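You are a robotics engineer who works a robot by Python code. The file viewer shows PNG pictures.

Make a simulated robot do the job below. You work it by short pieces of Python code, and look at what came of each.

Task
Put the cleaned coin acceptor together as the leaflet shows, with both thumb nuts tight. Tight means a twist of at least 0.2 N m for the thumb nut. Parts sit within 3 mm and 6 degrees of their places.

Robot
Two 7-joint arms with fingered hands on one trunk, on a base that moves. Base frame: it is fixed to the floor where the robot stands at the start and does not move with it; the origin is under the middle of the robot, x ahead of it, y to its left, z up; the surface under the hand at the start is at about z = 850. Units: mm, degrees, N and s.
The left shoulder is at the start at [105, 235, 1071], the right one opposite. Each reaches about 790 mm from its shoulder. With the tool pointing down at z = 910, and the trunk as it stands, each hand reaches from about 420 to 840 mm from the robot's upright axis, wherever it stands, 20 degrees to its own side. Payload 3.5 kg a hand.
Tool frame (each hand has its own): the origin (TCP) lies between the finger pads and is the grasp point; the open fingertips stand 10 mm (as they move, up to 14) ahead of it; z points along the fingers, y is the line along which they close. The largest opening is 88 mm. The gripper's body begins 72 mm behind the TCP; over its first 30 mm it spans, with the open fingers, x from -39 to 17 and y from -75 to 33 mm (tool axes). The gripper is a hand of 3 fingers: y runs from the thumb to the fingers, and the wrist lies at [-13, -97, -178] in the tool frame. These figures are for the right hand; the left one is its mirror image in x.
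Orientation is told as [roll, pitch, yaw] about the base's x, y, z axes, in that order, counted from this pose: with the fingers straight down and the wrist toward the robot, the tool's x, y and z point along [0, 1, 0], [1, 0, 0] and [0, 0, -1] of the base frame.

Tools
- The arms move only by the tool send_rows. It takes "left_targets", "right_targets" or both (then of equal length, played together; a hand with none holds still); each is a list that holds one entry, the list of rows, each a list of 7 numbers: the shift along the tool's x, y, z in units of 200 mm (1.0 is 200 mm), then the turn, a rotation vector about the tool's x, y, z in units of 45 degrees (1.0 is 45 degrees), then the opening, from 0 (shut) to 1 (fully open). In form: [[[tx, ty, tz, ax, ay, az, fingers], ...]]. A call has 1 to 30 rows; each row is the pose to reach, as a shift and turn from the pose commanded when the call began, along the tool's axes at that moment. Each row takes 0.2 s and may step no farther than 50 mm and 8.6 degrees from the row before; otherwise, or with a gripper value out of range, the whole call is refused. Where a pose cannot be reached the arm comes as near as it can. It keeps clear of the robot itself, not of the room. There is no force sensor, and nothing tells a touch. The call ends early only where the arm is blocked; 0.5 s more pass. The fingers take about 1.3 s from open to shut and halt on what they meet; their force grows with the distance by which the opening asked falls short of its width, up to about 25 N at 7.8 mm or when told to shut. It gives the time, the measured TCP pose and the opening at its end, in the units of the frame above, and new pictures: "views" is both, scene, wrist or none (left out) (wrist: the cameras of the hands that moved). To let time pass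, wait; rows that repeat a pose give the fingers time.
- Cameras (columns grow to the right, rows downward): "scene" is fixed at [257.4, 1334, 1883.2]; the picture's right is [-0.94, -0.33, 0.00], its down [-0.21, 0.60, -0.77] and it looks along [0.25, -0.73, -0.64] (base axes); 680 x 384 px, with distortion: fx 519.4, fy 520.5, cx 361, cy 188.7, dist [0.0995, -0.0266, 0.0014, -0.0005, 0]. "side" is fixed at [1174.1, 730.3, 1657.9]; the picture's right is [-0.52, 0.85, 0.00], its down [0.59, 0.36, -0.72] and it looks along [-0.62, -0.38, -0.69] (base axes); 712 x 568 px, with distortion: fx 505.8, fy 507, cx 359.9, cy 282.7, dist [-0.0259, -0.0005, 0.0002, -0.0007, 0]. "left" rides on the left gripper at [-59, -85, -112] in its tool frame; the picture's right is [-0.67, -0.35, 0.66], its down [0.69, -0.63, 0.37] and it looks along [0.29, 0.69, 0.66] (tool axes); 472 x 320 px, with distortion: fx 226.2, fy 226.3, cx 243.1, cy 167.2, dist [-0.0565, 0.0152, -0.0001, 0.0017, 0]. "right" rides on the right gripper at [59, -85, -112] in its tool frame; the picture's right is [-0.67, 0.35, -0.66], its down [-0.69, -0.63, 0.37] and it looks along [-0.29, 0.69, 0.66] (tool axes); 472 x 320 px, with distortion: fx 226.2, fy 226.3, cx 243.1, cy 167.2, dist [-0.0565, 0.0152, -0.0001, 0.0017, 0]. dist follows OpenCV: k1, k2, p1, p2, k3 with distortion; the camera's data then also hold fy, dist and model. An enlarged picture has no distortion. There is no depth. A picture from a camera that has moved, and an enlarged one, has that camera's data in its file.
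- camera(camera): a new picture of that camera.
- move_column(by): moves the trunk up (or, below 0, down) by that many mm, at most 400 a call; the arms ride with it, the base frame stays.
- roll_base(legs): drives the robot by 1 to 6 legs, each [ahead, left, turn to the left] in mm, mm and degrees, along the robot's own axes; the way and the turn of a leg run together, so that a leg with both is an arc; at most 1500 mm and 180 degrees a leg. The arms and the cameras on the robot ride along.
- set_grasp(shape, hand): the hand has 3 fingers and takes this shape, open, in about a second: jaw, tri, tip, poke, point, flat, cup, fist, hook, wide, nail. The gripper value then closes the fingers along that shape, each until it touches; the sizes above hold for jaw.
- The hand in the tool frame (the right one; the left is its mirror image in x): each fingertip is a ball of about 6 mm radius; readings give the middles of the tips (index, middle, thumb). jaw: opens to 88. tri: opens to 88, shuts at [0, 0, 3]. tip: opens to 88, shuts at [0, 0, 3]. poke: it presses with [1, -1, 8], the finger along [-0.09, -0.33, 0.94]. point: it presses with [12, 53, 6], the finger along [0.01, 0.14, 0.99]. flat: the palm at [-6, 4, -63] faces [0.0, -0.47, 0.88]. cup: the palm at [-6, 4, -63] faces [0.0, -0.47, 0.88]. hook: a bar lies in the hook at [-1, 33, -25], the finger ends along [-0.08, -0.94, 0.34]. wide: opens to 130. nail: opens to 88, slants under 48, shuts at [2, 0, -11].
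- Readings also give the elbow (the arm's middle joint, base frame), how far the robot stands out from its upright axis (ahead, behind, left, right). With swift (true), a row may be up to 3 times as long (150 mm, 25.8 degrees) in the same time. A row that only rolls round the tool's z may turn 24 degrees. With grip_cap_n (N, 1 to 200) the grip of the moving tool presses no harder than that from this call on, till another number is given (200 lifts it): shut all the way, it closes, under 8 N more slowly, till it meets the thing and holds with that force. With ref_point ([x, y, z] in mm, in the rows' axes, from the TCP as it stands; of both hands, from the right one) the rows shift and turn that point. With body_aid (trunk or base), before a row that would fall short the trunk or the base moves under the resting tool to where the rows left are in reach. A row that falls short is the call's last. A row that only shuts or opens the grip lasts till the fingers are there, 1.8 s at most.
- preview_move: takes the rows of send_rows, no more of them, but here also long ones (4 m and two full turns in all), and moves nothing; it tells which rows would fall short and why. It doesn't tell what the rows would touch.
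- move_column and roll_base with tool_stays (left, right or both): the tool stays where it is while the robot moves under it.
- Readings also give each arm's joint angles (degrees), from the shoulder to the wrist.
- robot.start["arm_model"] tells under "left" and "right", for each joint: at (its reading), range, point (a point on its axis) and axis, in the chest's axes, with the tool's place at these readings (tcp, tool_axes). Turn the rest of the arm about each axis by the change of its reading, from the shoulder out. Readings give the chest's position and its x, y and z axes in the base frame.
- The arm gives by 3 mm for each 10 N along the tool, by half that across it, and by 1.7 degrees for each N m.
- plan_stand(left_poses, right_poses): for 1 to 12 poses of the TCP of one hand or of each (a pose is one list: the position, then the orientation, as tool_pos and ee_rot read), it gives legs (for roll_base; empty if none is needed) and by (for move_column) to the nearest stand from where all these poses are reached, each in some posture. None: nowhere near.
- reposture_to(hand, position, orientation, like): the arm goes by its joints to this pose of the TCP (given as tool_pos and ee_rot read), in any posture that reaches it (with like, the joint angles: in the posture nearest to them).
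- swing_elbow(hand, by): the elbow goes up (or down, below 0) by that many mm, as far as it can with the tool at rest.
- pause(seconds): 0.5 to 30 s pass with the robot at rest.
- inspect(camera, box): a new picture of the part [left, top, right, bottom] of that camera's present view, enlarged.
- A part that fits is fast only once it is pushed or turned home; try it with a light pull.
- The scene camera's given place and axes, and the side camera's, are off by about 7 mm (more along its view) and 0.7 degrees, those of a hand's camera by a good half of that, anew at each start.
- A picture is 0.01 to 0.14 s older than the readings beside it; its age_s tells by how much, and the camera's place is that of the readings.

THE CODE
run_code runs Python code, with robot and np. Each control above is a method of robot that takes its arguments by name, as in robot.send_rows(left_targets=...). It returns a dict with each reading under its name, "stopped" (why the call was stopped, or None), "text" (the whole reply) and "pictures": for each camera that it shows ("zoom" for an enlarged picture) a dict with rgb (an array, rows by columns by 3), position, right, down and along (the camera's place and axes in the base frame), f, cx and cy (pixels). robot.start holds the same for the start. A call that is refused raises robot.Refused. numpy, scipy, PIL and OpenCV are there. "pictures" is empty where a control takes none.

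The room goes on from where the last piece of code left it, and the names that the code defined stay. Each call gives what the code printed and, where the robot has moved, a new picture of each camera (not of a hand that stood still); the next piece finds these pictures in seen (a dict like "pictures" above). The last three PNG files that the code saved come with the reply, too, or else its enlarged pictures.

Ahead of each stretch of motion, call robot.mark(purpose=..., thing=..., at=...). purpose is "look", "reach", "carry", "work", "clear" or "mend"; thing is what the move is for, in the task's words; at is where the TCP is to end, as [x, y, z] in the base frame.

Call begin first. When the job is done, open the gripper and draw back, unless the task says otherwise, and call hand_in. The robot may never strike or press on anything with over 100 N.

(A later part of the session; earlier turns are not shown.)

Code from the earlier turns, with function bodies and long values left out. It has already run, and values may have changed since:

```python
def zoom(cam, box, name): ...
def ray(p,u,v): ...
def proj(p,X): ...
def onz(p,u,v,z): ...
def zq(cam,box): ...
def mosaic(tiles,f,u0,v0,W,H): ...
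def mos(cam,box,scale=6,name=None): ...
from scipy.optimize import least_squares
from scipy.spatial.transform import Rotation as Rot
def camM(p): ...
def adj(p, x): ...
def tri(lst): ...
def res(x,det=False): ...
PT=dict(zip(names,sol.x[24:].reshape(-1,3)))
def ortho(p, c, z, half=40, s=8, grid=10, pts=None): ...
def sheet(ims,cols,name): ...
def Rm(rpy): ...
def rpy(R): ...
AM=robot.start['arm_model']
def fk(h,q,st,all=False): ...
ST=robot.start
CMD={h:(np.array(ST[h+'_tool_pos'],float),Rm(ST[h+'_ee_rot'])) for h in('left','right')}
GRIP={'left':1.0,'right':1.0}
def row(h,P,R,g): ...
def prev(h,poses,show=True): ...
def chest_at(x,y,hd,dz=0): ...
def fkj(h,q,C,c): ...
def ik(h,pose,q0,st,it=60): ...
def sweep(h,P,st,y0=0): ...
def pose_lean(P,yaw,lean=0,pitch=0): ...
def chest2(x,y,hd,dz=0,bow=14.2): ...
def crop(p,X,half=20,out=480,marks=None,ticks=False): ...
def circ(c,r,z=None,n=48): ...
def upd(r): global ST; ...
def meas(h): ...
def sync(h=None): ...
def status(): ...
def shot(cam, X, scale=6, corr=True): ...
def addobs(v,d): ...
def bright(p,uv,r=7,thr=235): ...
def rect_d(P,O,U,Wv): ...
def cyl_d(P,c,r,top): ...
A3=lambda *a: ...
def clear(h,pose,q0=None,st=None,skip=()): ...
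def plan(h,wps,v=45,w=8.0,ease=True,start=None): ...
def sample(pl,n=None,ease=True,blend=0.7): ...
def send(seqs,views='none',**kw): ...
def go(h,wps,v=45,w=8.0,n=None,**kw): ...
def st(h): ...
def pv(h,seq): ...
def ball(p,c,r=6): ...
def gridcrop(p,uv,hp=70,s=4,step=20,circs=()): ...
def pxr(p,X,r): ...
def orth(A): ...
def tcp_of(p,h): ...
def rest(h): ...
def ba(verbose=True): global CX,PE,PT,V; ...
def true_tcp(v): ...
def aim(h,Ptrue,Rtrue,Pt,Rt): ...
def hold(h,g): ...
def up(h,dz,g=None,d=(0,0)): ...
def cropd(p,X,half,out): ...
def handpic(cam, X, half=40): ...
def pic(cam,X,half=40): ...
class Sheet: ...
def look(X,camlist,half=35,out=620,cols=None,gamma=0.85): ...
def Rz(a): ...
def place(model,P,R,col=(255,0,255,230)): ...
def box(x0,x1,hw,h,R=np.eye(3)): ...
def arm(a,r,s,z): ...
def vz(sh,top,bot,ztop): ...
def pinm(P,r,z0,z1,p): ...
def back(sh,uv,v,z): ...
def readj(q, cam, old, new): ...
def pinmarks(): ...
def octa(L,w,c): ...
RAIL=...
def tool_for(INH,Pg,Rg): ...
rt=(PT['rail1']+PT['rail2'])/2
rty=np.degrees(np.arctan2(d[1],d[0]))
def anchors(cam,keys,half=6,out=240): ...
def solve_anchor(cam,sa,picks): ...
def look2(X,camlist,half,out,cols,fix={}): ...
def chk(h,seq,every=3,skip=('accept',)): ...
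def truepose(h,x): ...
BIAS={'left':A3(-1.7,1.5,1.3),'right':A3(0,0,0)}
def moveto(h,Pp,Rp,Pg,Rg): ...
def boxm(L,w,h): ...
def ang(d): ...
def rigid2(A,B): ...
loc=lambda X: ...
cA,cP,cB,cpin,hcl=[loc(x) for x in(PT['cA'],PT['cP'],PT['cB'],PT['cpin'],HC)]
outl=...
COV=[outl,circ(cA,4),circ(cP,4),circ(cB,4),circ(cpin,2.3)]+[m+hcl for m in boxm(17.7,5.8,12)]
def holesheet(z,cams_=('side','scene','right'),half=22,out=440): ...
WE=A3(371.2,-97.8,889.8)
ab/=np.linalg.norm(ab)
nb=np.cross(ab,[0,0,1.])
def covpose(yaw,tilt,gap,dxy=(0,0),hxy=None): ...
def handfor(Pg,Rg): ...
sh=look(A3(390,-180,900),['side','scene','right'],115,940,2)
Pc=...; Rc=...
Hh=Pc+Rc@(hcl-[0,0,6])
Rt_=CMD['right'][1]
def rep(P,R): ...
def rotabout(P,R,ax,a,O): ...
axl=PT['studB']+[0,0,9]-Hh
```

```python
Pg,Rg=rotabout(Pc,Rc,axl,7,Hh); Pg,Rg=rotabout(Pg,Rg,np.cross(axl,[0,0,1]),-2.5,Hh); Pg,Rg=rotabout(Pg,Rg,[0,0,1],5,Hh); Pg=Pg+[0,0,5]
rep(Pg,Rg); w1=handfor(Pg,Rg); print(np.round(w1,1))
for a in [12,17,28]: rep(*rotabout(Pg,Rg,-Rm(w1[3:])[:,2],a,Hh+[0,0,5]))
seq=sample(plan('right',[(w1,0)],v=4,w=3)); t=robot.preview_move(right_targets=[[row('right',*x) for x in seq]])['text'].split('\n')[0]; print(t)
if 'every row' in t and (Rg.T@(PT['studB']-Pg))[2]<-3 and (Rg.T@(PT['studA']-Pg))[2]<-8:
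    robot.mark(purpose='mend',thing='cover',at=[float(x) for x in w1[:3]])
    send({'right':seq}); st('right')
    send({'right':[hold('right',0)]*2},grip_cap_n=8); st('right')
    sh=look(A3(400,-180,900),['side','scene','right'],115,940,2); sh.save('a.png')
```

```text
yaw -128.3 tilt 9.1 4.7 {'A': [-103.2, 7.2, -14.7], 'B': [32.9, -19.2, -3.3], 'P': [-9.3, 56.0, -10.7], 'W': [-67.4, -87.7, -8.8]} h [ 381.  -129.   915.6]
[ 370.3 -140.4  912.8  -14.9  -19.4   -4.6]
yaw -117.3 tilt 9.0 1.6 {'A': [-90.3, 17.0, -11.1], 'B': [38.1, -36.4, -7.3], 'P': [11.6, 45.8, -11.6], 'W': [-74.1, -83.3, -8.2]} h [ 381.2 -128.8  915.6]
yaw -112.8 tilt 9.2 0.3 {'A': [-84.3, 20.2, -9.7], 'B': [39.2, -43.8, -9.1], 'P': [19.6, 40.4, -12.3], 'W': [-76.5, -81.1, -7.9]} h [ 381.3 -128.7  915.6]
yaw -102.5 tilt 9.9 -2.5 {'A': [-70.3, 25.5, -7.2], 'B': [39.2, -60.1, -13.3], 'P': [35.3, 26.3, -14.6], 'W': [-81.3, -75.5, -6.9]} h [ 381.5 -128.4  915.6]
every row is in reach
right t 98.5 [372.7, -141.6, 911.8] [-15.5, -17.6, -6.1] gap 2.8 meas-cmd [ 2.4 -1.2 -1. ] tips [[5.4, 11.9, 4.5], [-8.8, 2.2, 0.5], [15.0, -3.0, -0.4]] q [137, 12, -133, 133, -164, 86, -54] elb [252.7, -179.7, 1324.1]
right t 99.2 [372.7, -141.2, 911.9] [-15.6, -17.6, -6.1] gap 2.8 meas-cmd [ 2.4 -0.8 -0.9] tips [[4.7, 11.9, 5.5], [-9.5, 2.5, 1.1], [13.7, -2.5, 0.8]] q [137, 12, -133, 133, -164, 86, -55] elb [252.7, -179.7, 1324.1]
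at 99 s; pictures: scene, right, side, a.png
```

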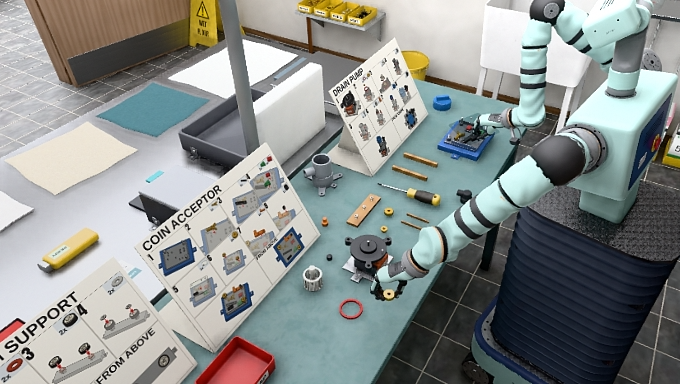

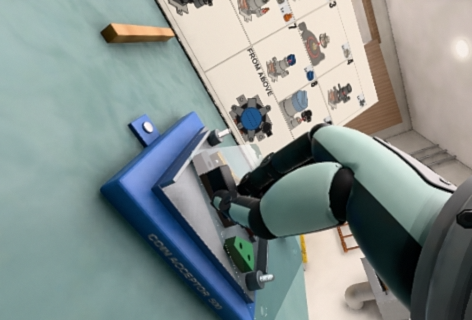

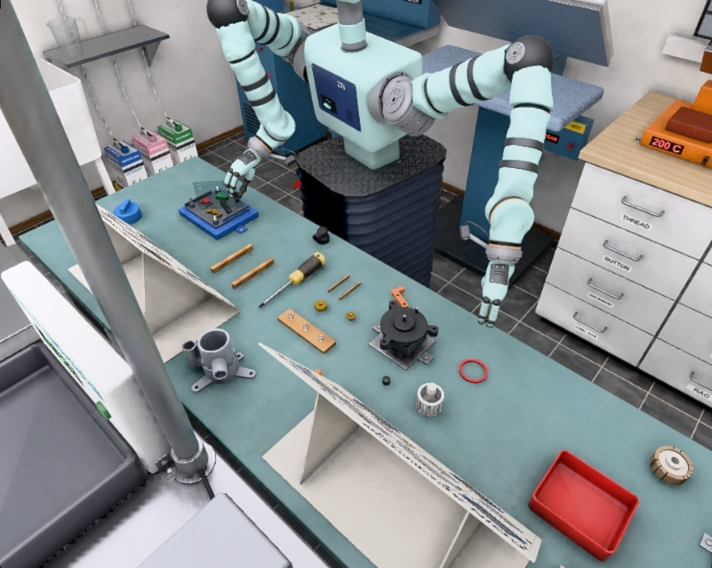

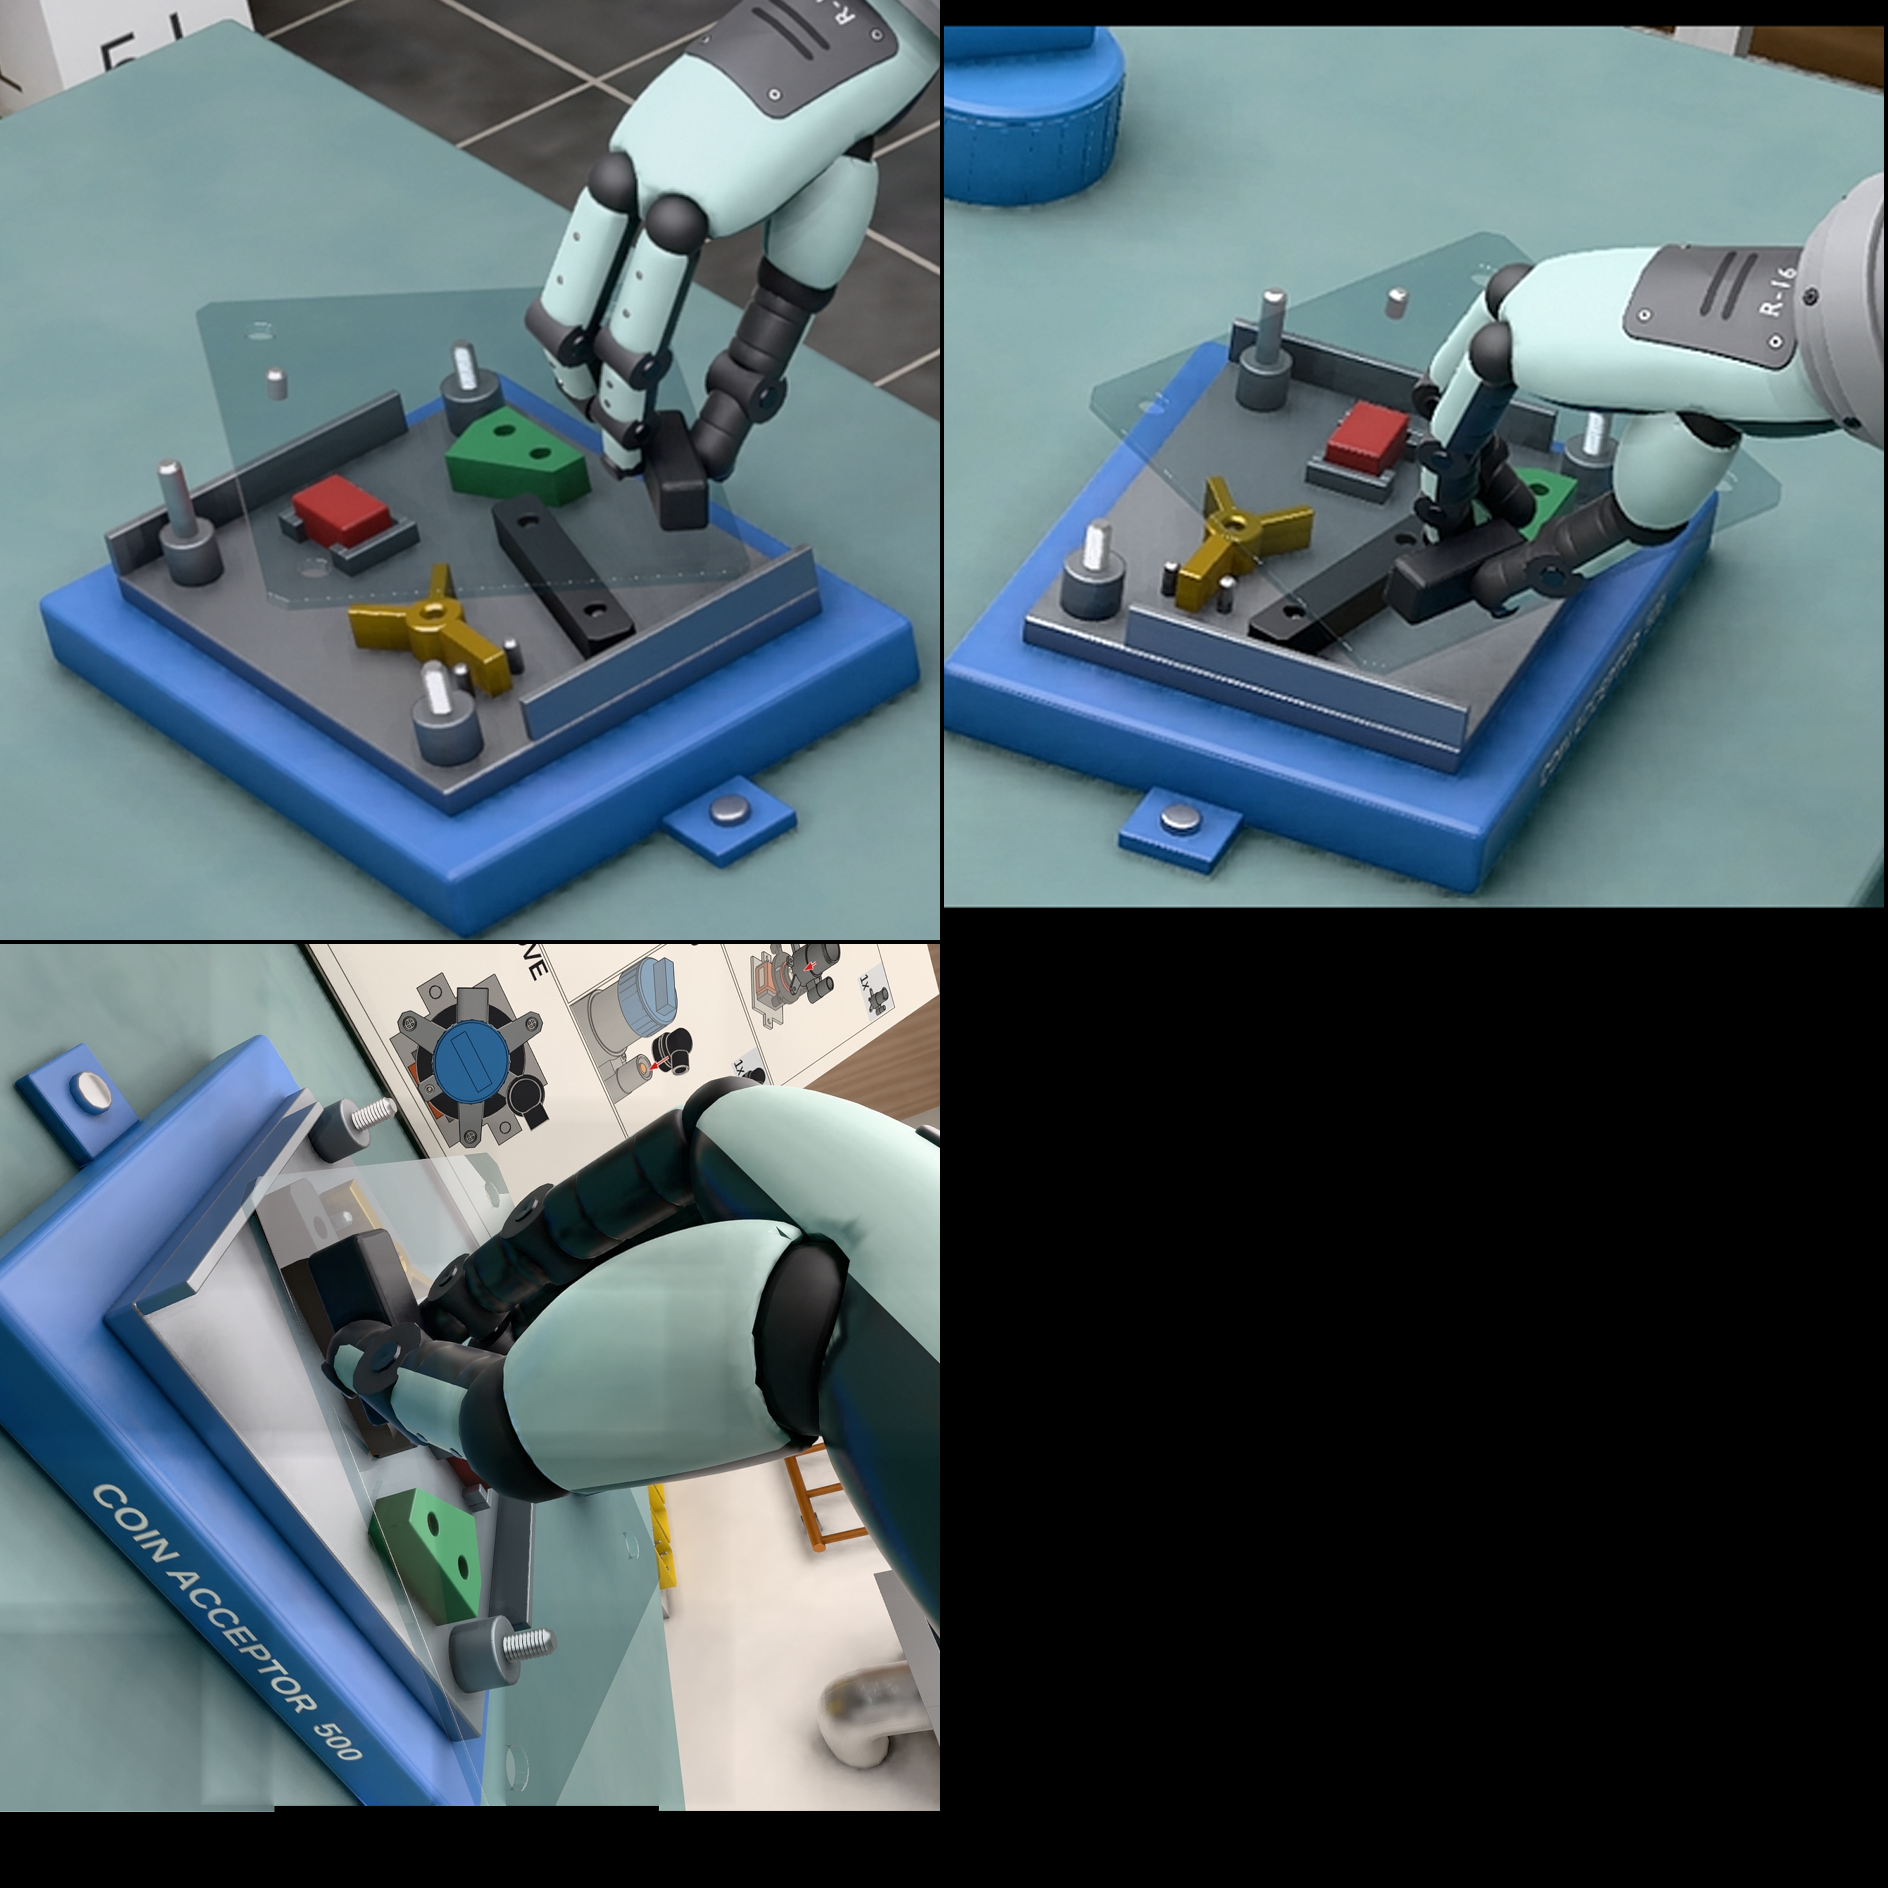

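```python
Pc,Rc=sh.fit([(cpin,(276,373)),(cP,(261,331)),(cA,(314,567)),(cA,(1154,403)),(cpin,(1397,293)),(cP,(631,1545)),(cB,(517,1768)),(cA,(492,1193))],Pc,Rc)
rep(Pc,Rc)
sync('right'); print(CMD['right'][0],rpy(CMD['right'][1]))
Pf,Rf=covpose(-100,8,2.5); rep(Pf,Rf); wf=handfor(Pf,Rf); print(np.round(wf,1))
q=ST['right_joint angles']
for q0 in [q,[110,40,-110,130,-160,80,-100],[82,56,-85,132,-164,68,-152],[60,70,-60,130,-150,60,-165]]:
    print(clear('right',wf,q0,skip=('accept',)))
```

```text
fit [ 396.55 -203.78  910.62] rpy [   9.5   -1.  -127.4] res mm [0.1, 0.2, 0.3, 0.7, 0.4, 0.1, 0.2, 1.1]
yaw -127.4 tilt 9.5 1.1 {'A': [-102.7, 9.3, -8.4], 'B': [33.1, -20.8, -5.9], 'P': [-7.4, 55.5, -10.3], 'W': [-69.2, -86.5, -5.3]} h [ 381.1 -128.6  913. ]
[ 372.7 -141.2  911.9] [-15.6 -17.6  -6.1]
yaw -100.3 tilt 8.0 -0.0 {'A': [-71.1, 30.3, -5.5], 'B': [35.6, -58.9, -5.5], 'P': [34.7, 27.6, -7.1], 'W': [-85.4, -70.3, -5.7]} h [ 376.7 -132.6  912.8]
[ 374.6 -147.   912.6  -17.4  -12.6   21.3]
([(219, 'elbowpart', 'h9'), (225, 'elbowpart', 'h0'), (226, 'elbowpart', 'h2')], np.float64(41.3), [124.0, 40.0, -124.0, 133.0, -164.0, 67.0, -94.0], [229.0, -299.0, 1329.0])
([(219, 'elbowpart', 'h9'), (225, 'elbowpart', 'h0'), (226, 'elbowpart', 'h2')], np.float64(43.5), [130.0, 37.0, -130.0, 133.0, -164.0, 62.0, -86.0], [225.0, -338.0, 1302.0])
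([(219, 'elbowpart', 'h9'), (225, 'elbowpart', 'h0'), (226, 'elbowpart', 'h2')], np.float64(43.8), [129.0, 37.0, -129.0, 133.0, -164.0, 63.0, -87.0], [224.0, -341.0, 1300.0])
([(219, 'elbowpart', 'h9'), (225, 'elbowpart', 'h0'), (226, 'elbowpart', 'h2')], np.float64(43.7), [128.0, 38.0, -128.0, 133.0, -164.0, 63.0, -88.0], [223.0, -345.0, 1296.0])
at 99 s; pictures: none, as the robot has not moved
```

```python
seq=sample(plan('right',[(wf,0)],v=4,w=4))
print(robot.preview_move(right_targets=[[row('right',*x) for x in seq]])['text'].split('\n')[0])
cur=list(CMD['right'][0])+list(rpy(CMD['right'][1]))
r=robot.plan_stand(right_poses=[[float(x) for x in cur],[float(x) for x in wf]]); print(r['text'].split('\n')[0])
print(ST['chest axes'],ST['chest position'])
def stmod(dx=0,dy=0,dz=0,a=0):
    b=np.r_[4.1,46.9,0]; Rb=Rz(a)
    return {'chest axes':(Rb@np.array(ST['chest axes']).T).T,'chest position':b+Rb@(np.array(ST['chest position'])-b)+[dx,dy,dz]}
for m in [dict(dz=-90),dict(dz=100),dict(dz=200),dict(dx=-60),dict(dx=-120),dict(dy=-80),dict(dy=80),dict(a=15),dict(a=-15)]:
    s_=stmod(**m); q1,e1,_=ik('right',cur,q,s_,150); q2,e2,pts=ik('right',wf,q1,s_,150); print(m,round(e1,1),round(e2,1),q2.round(0),pts[3].round(0))
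```

```text
right hand would fall short: row 2, 3, 4, 5, 6, 7, 8, 9 (row 2: the arm would meet the robot's body; short by 1.0 mm and 5.0 degrees; another posture of the arm reaches the last pose; with body_aid the robot looks for a place from which the rows are in reach)
legs: []
[[0.9304, -0.3387, -0.1405], [0.3418, 0.9398, -0.0021], [0.1328, -0.0461, 0.9901]] [17.9, 41.6, 1148.9]
{'dz': -90} 0.0 4.2 [ 124.   55. -111.  141. -164.   71. -108.] [ 178. -386. 1226.]
{'dz': 100} 0.6 56.8 [ 137.  -15. -147.  120. -164.   65.  -36.] [ 249.  -59. 1353.]
{'dz': 200} 23.9 72.8 [ 114.  -11. -147.  104. -164.   68.  -53.] [ 284. -118. 1367.]
{'dx': -60} 0.0 27.3 [ 120.   41. -122.  122. -164.   58.  -98.] [ 167. -366. 1258.]
{'dx': -120} 0.0 9.8 [ 110.   39. -113.  109. -164.   55. -108.] [ 123. -351. 1240.]
{'dy': -80} 0.0 20.2 [ 148.    4. -134.  129. -164.   61.  -51.] [ 237. -229. 1343.]
{'dy': 80} 21.1 28.3 [  65.   70.  -69.  135. -164.   65. -148.] [  73. -405. 1092.]
{'a': 15} 0.0 53.5 [ 141.   25. -146.  143. -164.   71.  -59.] [ 289. -170. 1363.]
{'a': -15} 0.0 26.6 [ 118.   31. -114.  121. -164.   57. -103.] [ 155. -374. 1242.]
at 99 s; pictures: scene, side
```

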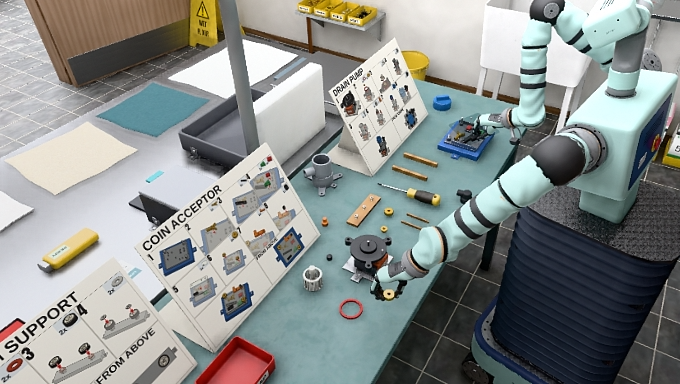

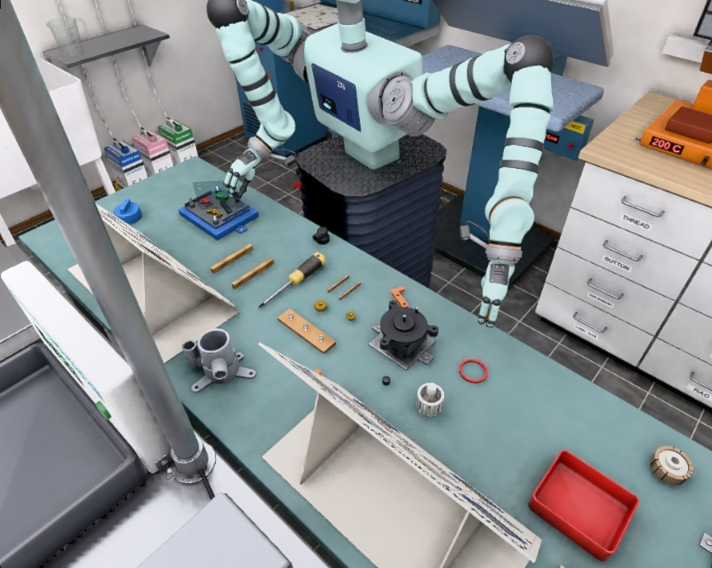

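```python
print('rail',rt,rty,[np.round(np.asarray(m),1).tolist() for m in RAIL[:1]])
zr=float(rt[2]) if rt[2]>885 else 888.6
yaw0=-127.4
def restpose(Bl,yaw,zc):
    def f(x):
        R=Rot.from_rotvec([x[3],x[4],0]).as_matrix()@Rz(yaw); P=x[:3]
        b=R.T@(PT['studB']-P); p=R.T@(PT['post']-P); c=P+R@A3(-83,-67.5,-3)
        return [b[0]-Bl[0],b[1]-Bl[1],b[2]+3.3,p[2]+3.3,c[2]-zc]
    x=least_squares(f,np.r_[Pc,0,0]).x
    return x[:3],Rot.from_rotvec([x[3],x[4],0]).as_matrix()@Rz(yaw)
Pg,Rg=restpose((34,-45),yaw0,zr); rep(Pg,Rg); print('corner',(Pg+Rg@A3(-83,-67.5,-3)).round(1))
BIAS_r=BIAS['right'].copy()
wg=handfor(Pg,Rg); wa=handfor(Pg+[0,0,4],Rg); print(np.round(wg,1))
seq=sample(plan('right',[(wa,0),(wg,0)],v=6,w=3),blend=0.3); pv('right',seq)
sh.save('a.png',place(COV,Pg,Rg))
```

```text
rail [ 407.26800818 -145.70461765  886.62757171] 63.21454423444394 [[[34.0, 3.8, 0.0], [32.0, 5.8, 0.0], [-32.0, 5.8, 0.0], [-34.0, 3.8, 0.0], [-34.0, -3.8, 0.0], [-32.0, -5.8, 0.0], [32.0, -5.8, 0.0], [34.0, -3.8, 0.0], [34.0, 3.8, 0.0]]]
yaw -127.9 tilt 10.0 -3.9 {'A': [-101.3, -14.2, 6.2], 'B': [34.0, -45.0, -3.3], 'P': [-6.3, 31.6, -3.3], 'W': [-68.2, -110.2, 5.4]} h [ 402.2 -142.4  907.3]
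corner [ 414.5 -113.   886.6]
[ 393.7 -154.9  907.4  -19.6  -14.5   -5.5]
right 7 every row is in reach
at 99 s; pictures: scene, side, a.png
```

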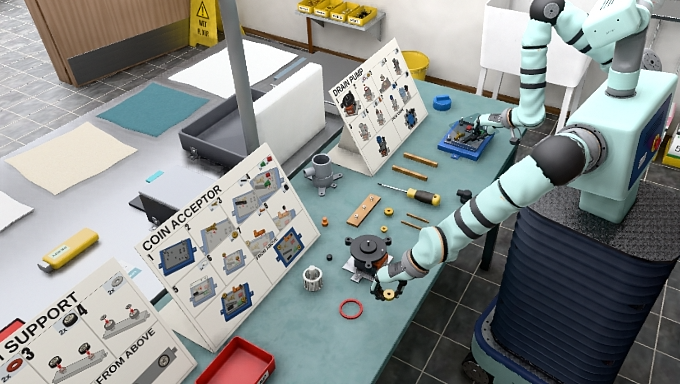

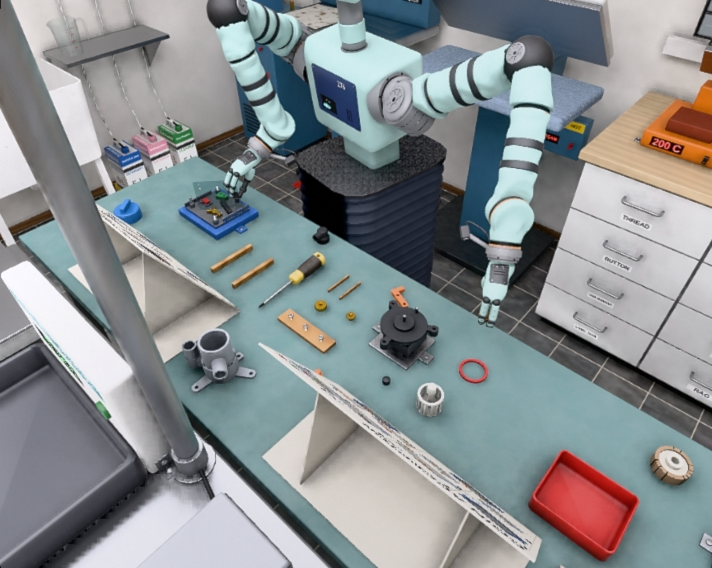

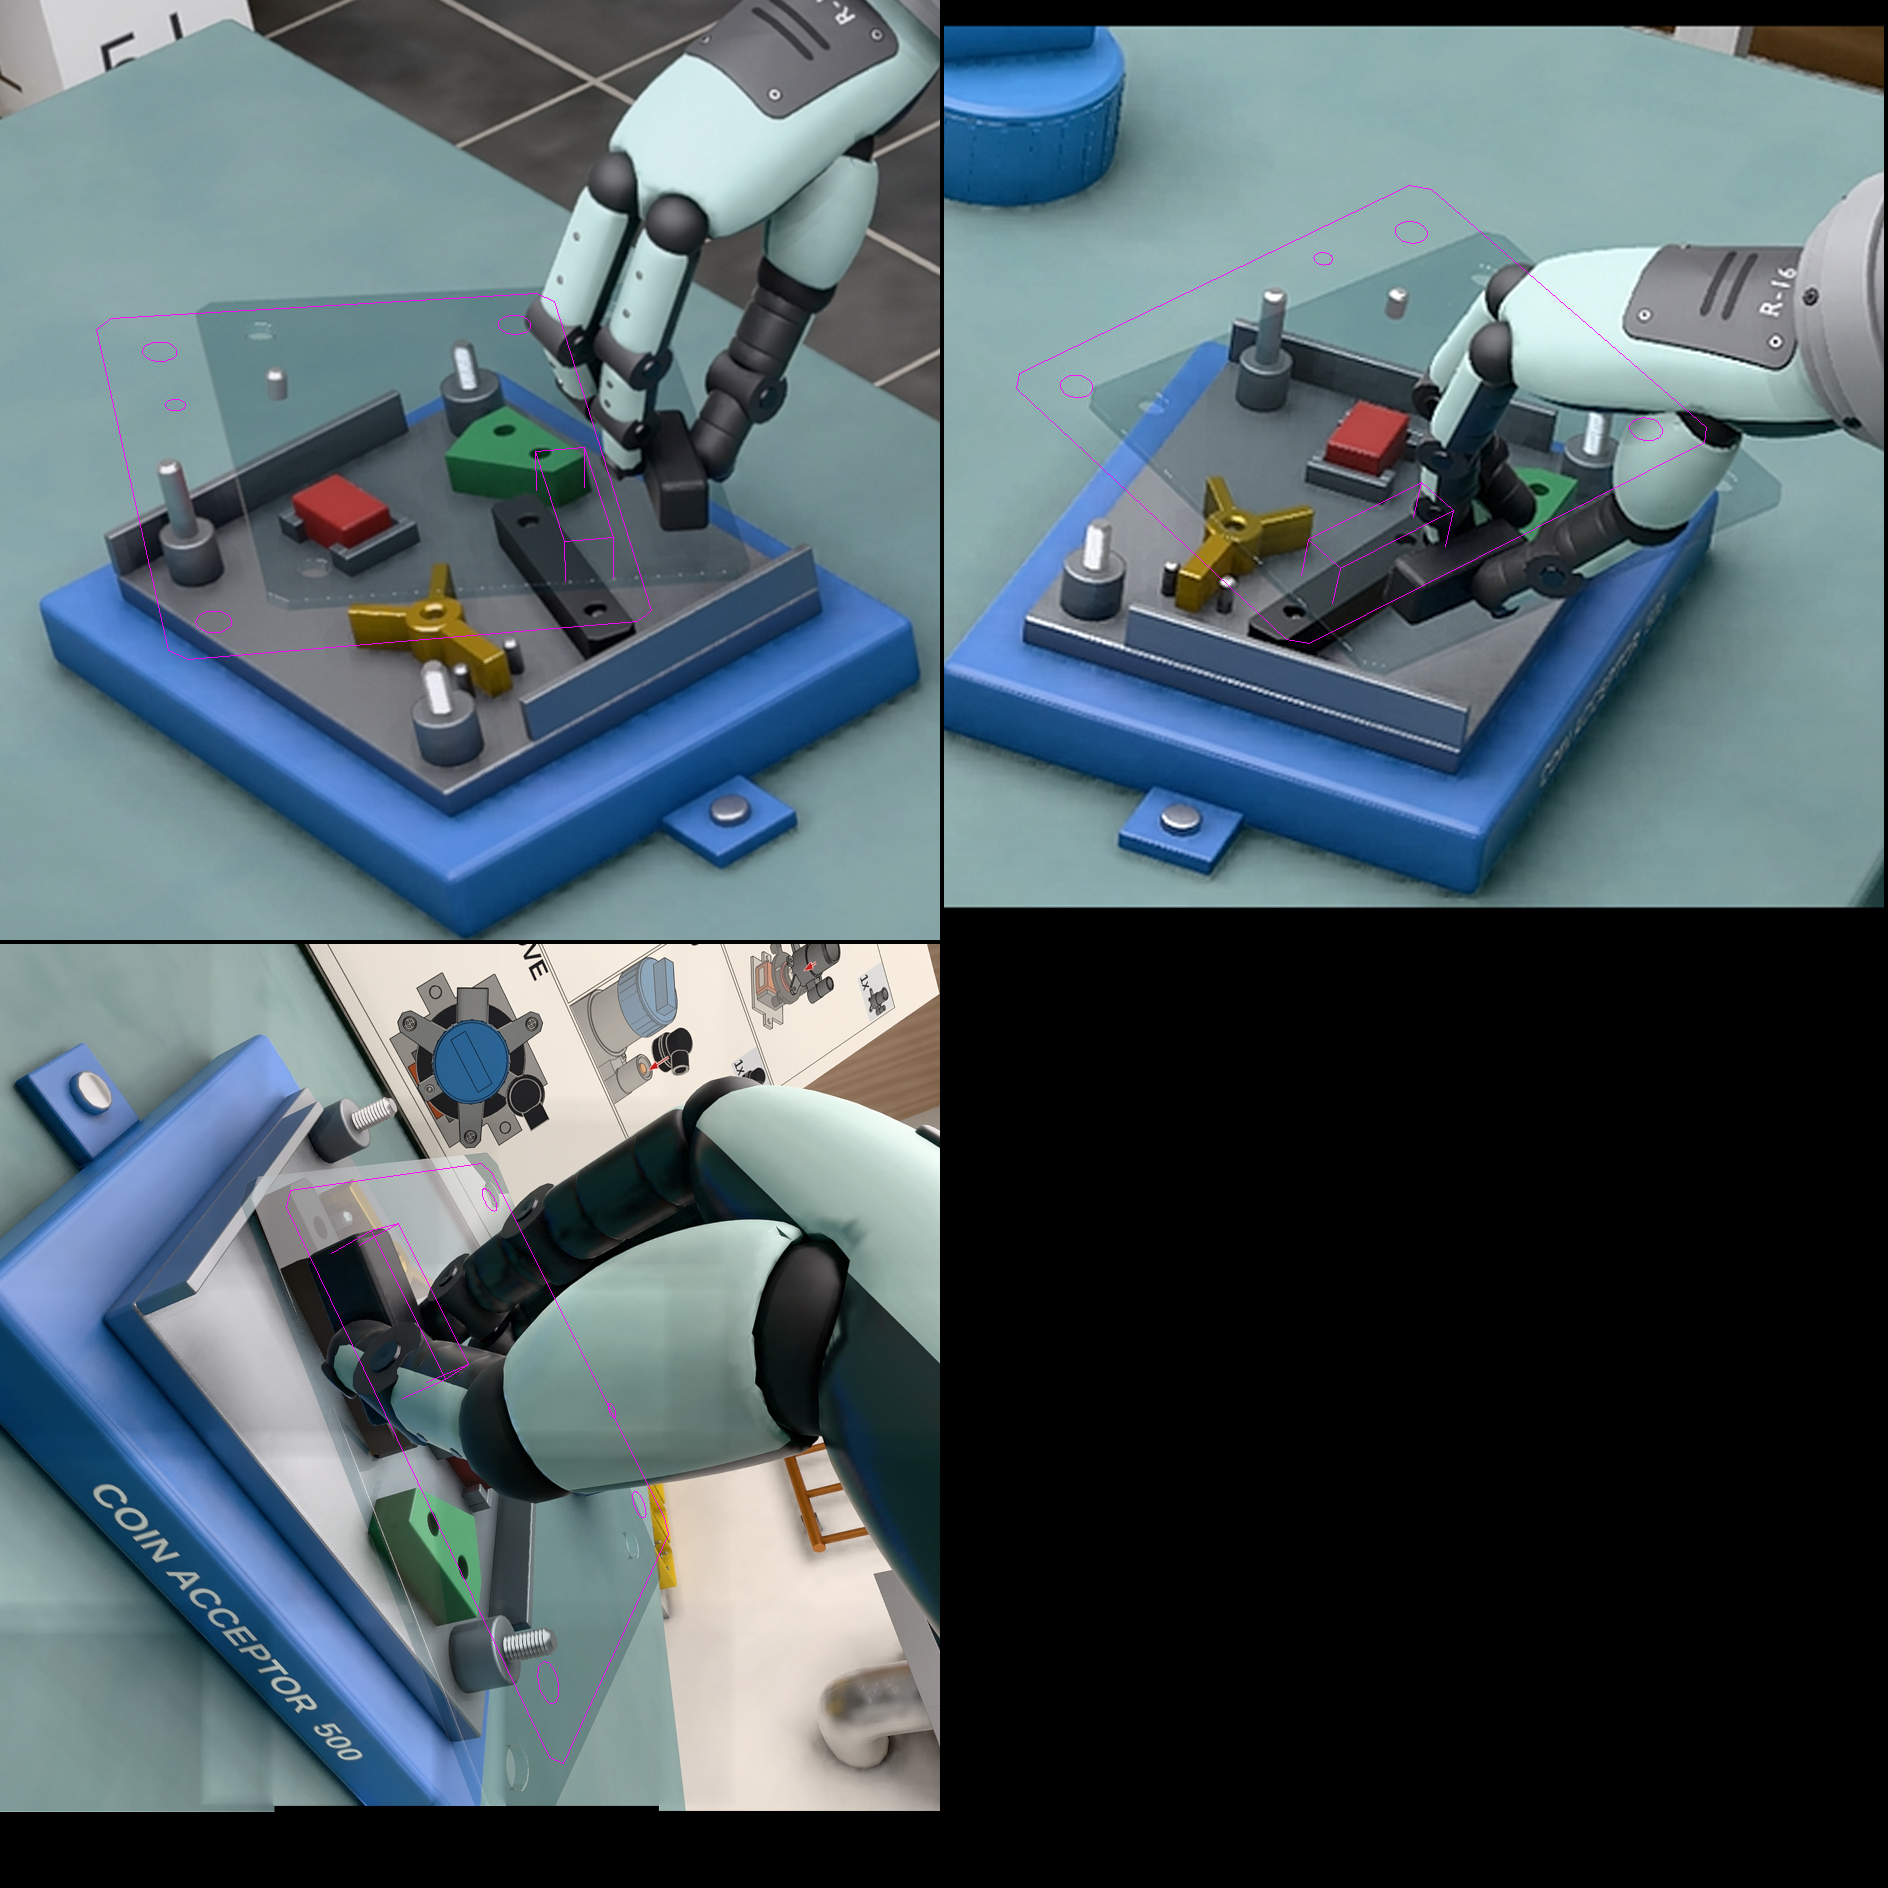

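```python
wa=handfor(Pg+[0,0,5],Rg)
seq=sample(plan('right',[(wa,0),(wg,0)],v=6,w=3),blend=0.3)
robot.mark(purpose='mend',thing='cover',at=[float(x) for x in wg[:3]])
send({'right':seq}); st('right')
sh=look(A3(415,-195,900),['side','scene','right'],105,940,2); sh.save('a.png',place(COV,Pg,Rg))
```

```text
right t 100.9 [392.9, -154.2, 909.6] [-19.7, -14.7, -5.4] gap 3.2 meas-cmd [-0.8  0.7  2.2] tips [[4.7, 11.9, 5.5], [-9.5, 2.5, 1.1], [13.7, -2.5, 0.8]] q [136, 14, -134, 127, -158, 80, -61] elb [253.2, -188.0, 1321.1]
at 101 s; pictures: scene, right, side, a.png
```

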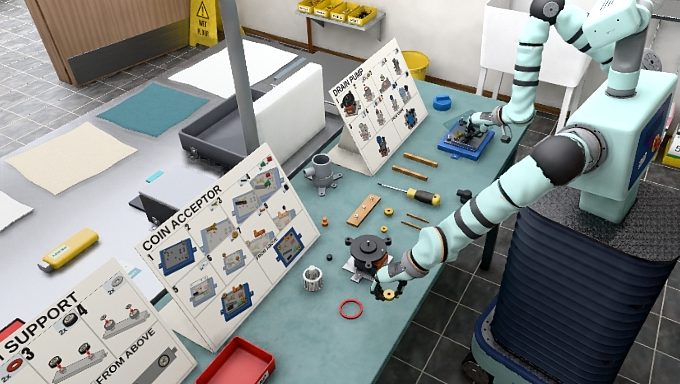

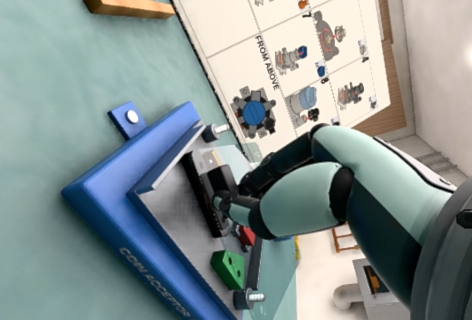

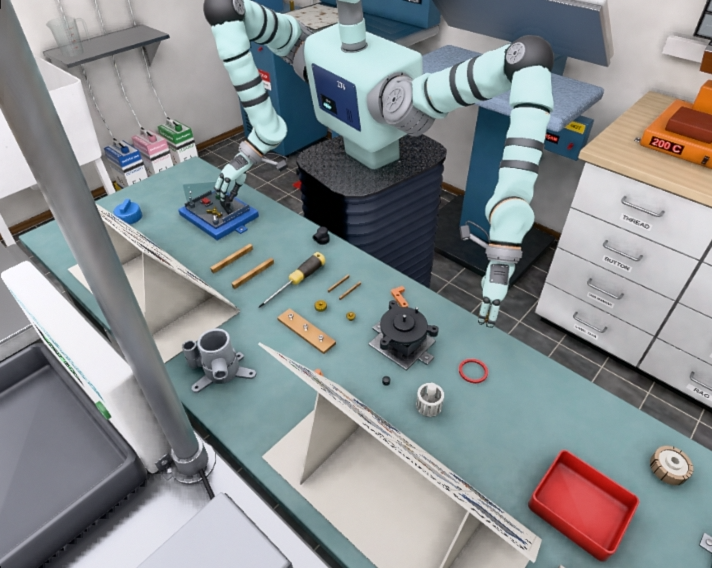

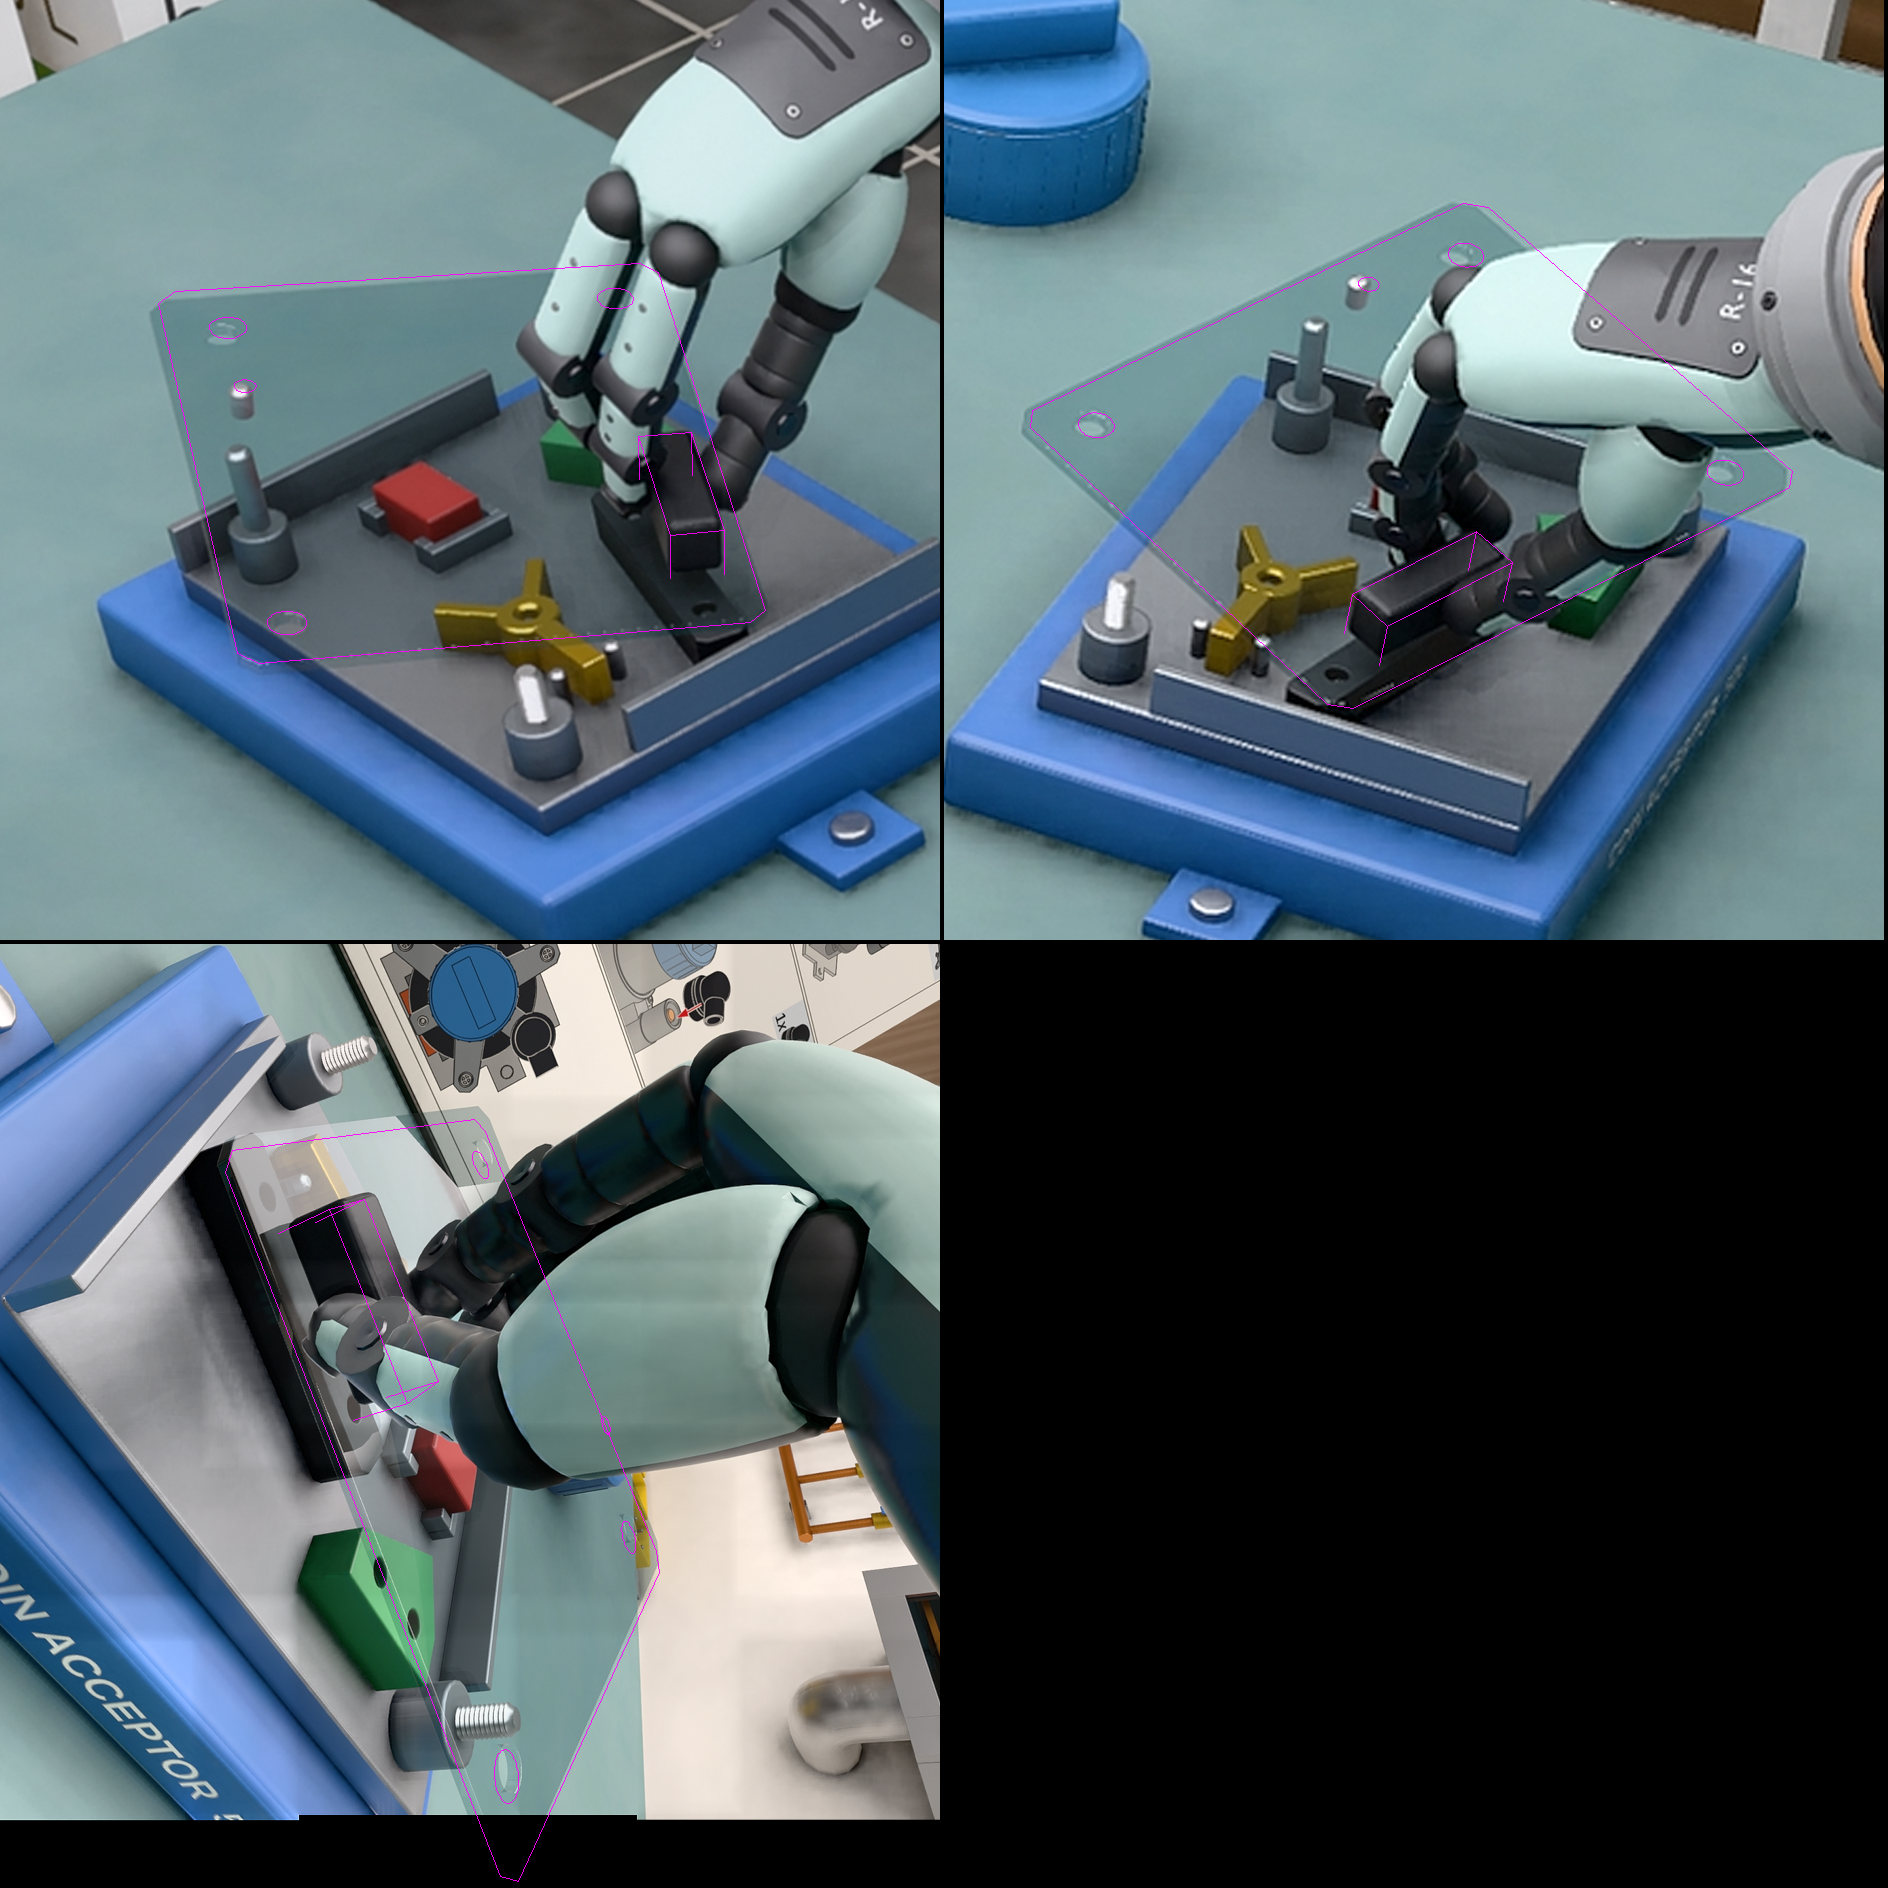

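```python
Pc,Rc=Pg+[0.3,-0.5,0.3],Rg
def covgrip(Pc,Rc,h=0,du=4.5):
    R=Rc@Rm(pose_lean([0,0,0],90,0,-2.3)[3:]); P=Pc+Rc@A3(hcl[0]+du,hcl[1],6.5+2.3+h)
    return list(P-BIAS['right'])+list(rpy(R))
wh=covgrip(Pc,Rc,22); print(np.round(wh,1))
P0_,R0c=CMD['right']; nrm=Rc[:,2]
seq=[(P0_,R0c,0.3),(P0_+nrm*1,R0c,0.34),(P0_+nrm*5,R0c,0.36)]
seq+=sample(plan('right',[(list(P0_+nrm*17)+list(rpy(R0c)),0.4),(wh,0.4)],v=12,w=7,start=seq[-1][:2]))
seq=seq[:3]+[(p,r,0.4) for p,r,g in seq[3:]]
pv('right',seq)
robot.mark(purpose='mend',thing='cover',at=[float(x) for x in wh[:3]])
send({'right':seq}); 
upd(robot.set_grasp(shape='tri',hand='right')); GRIP['right']=1.0; st('right')
sh=look(A3(415,-195,900),['side','scene','right'],105,940,2); sh.save('a.png',place(COV,Pc,Rc))
```

```text
[ 397.4 -143.8  925.1   -6.1  -11.2  -36.7]
right 11 every row is in reach
right t 105.5 [396.5, -142.9, 926.4] [-6.3, -11.4, -36.4] gap 82.0 meas-cmd [-0.9  0.9  1.3] tips [[7.4, 49.1, 2.7], [-6.7, 49.4, 3.2], [0.1, -49.2, 2.4]] q [134, 19, -124, 120, -136, 84, -58] elb [250.3, -212.4, 1323.4]
at 106 s; pictures: scene, right, side, a.png
```

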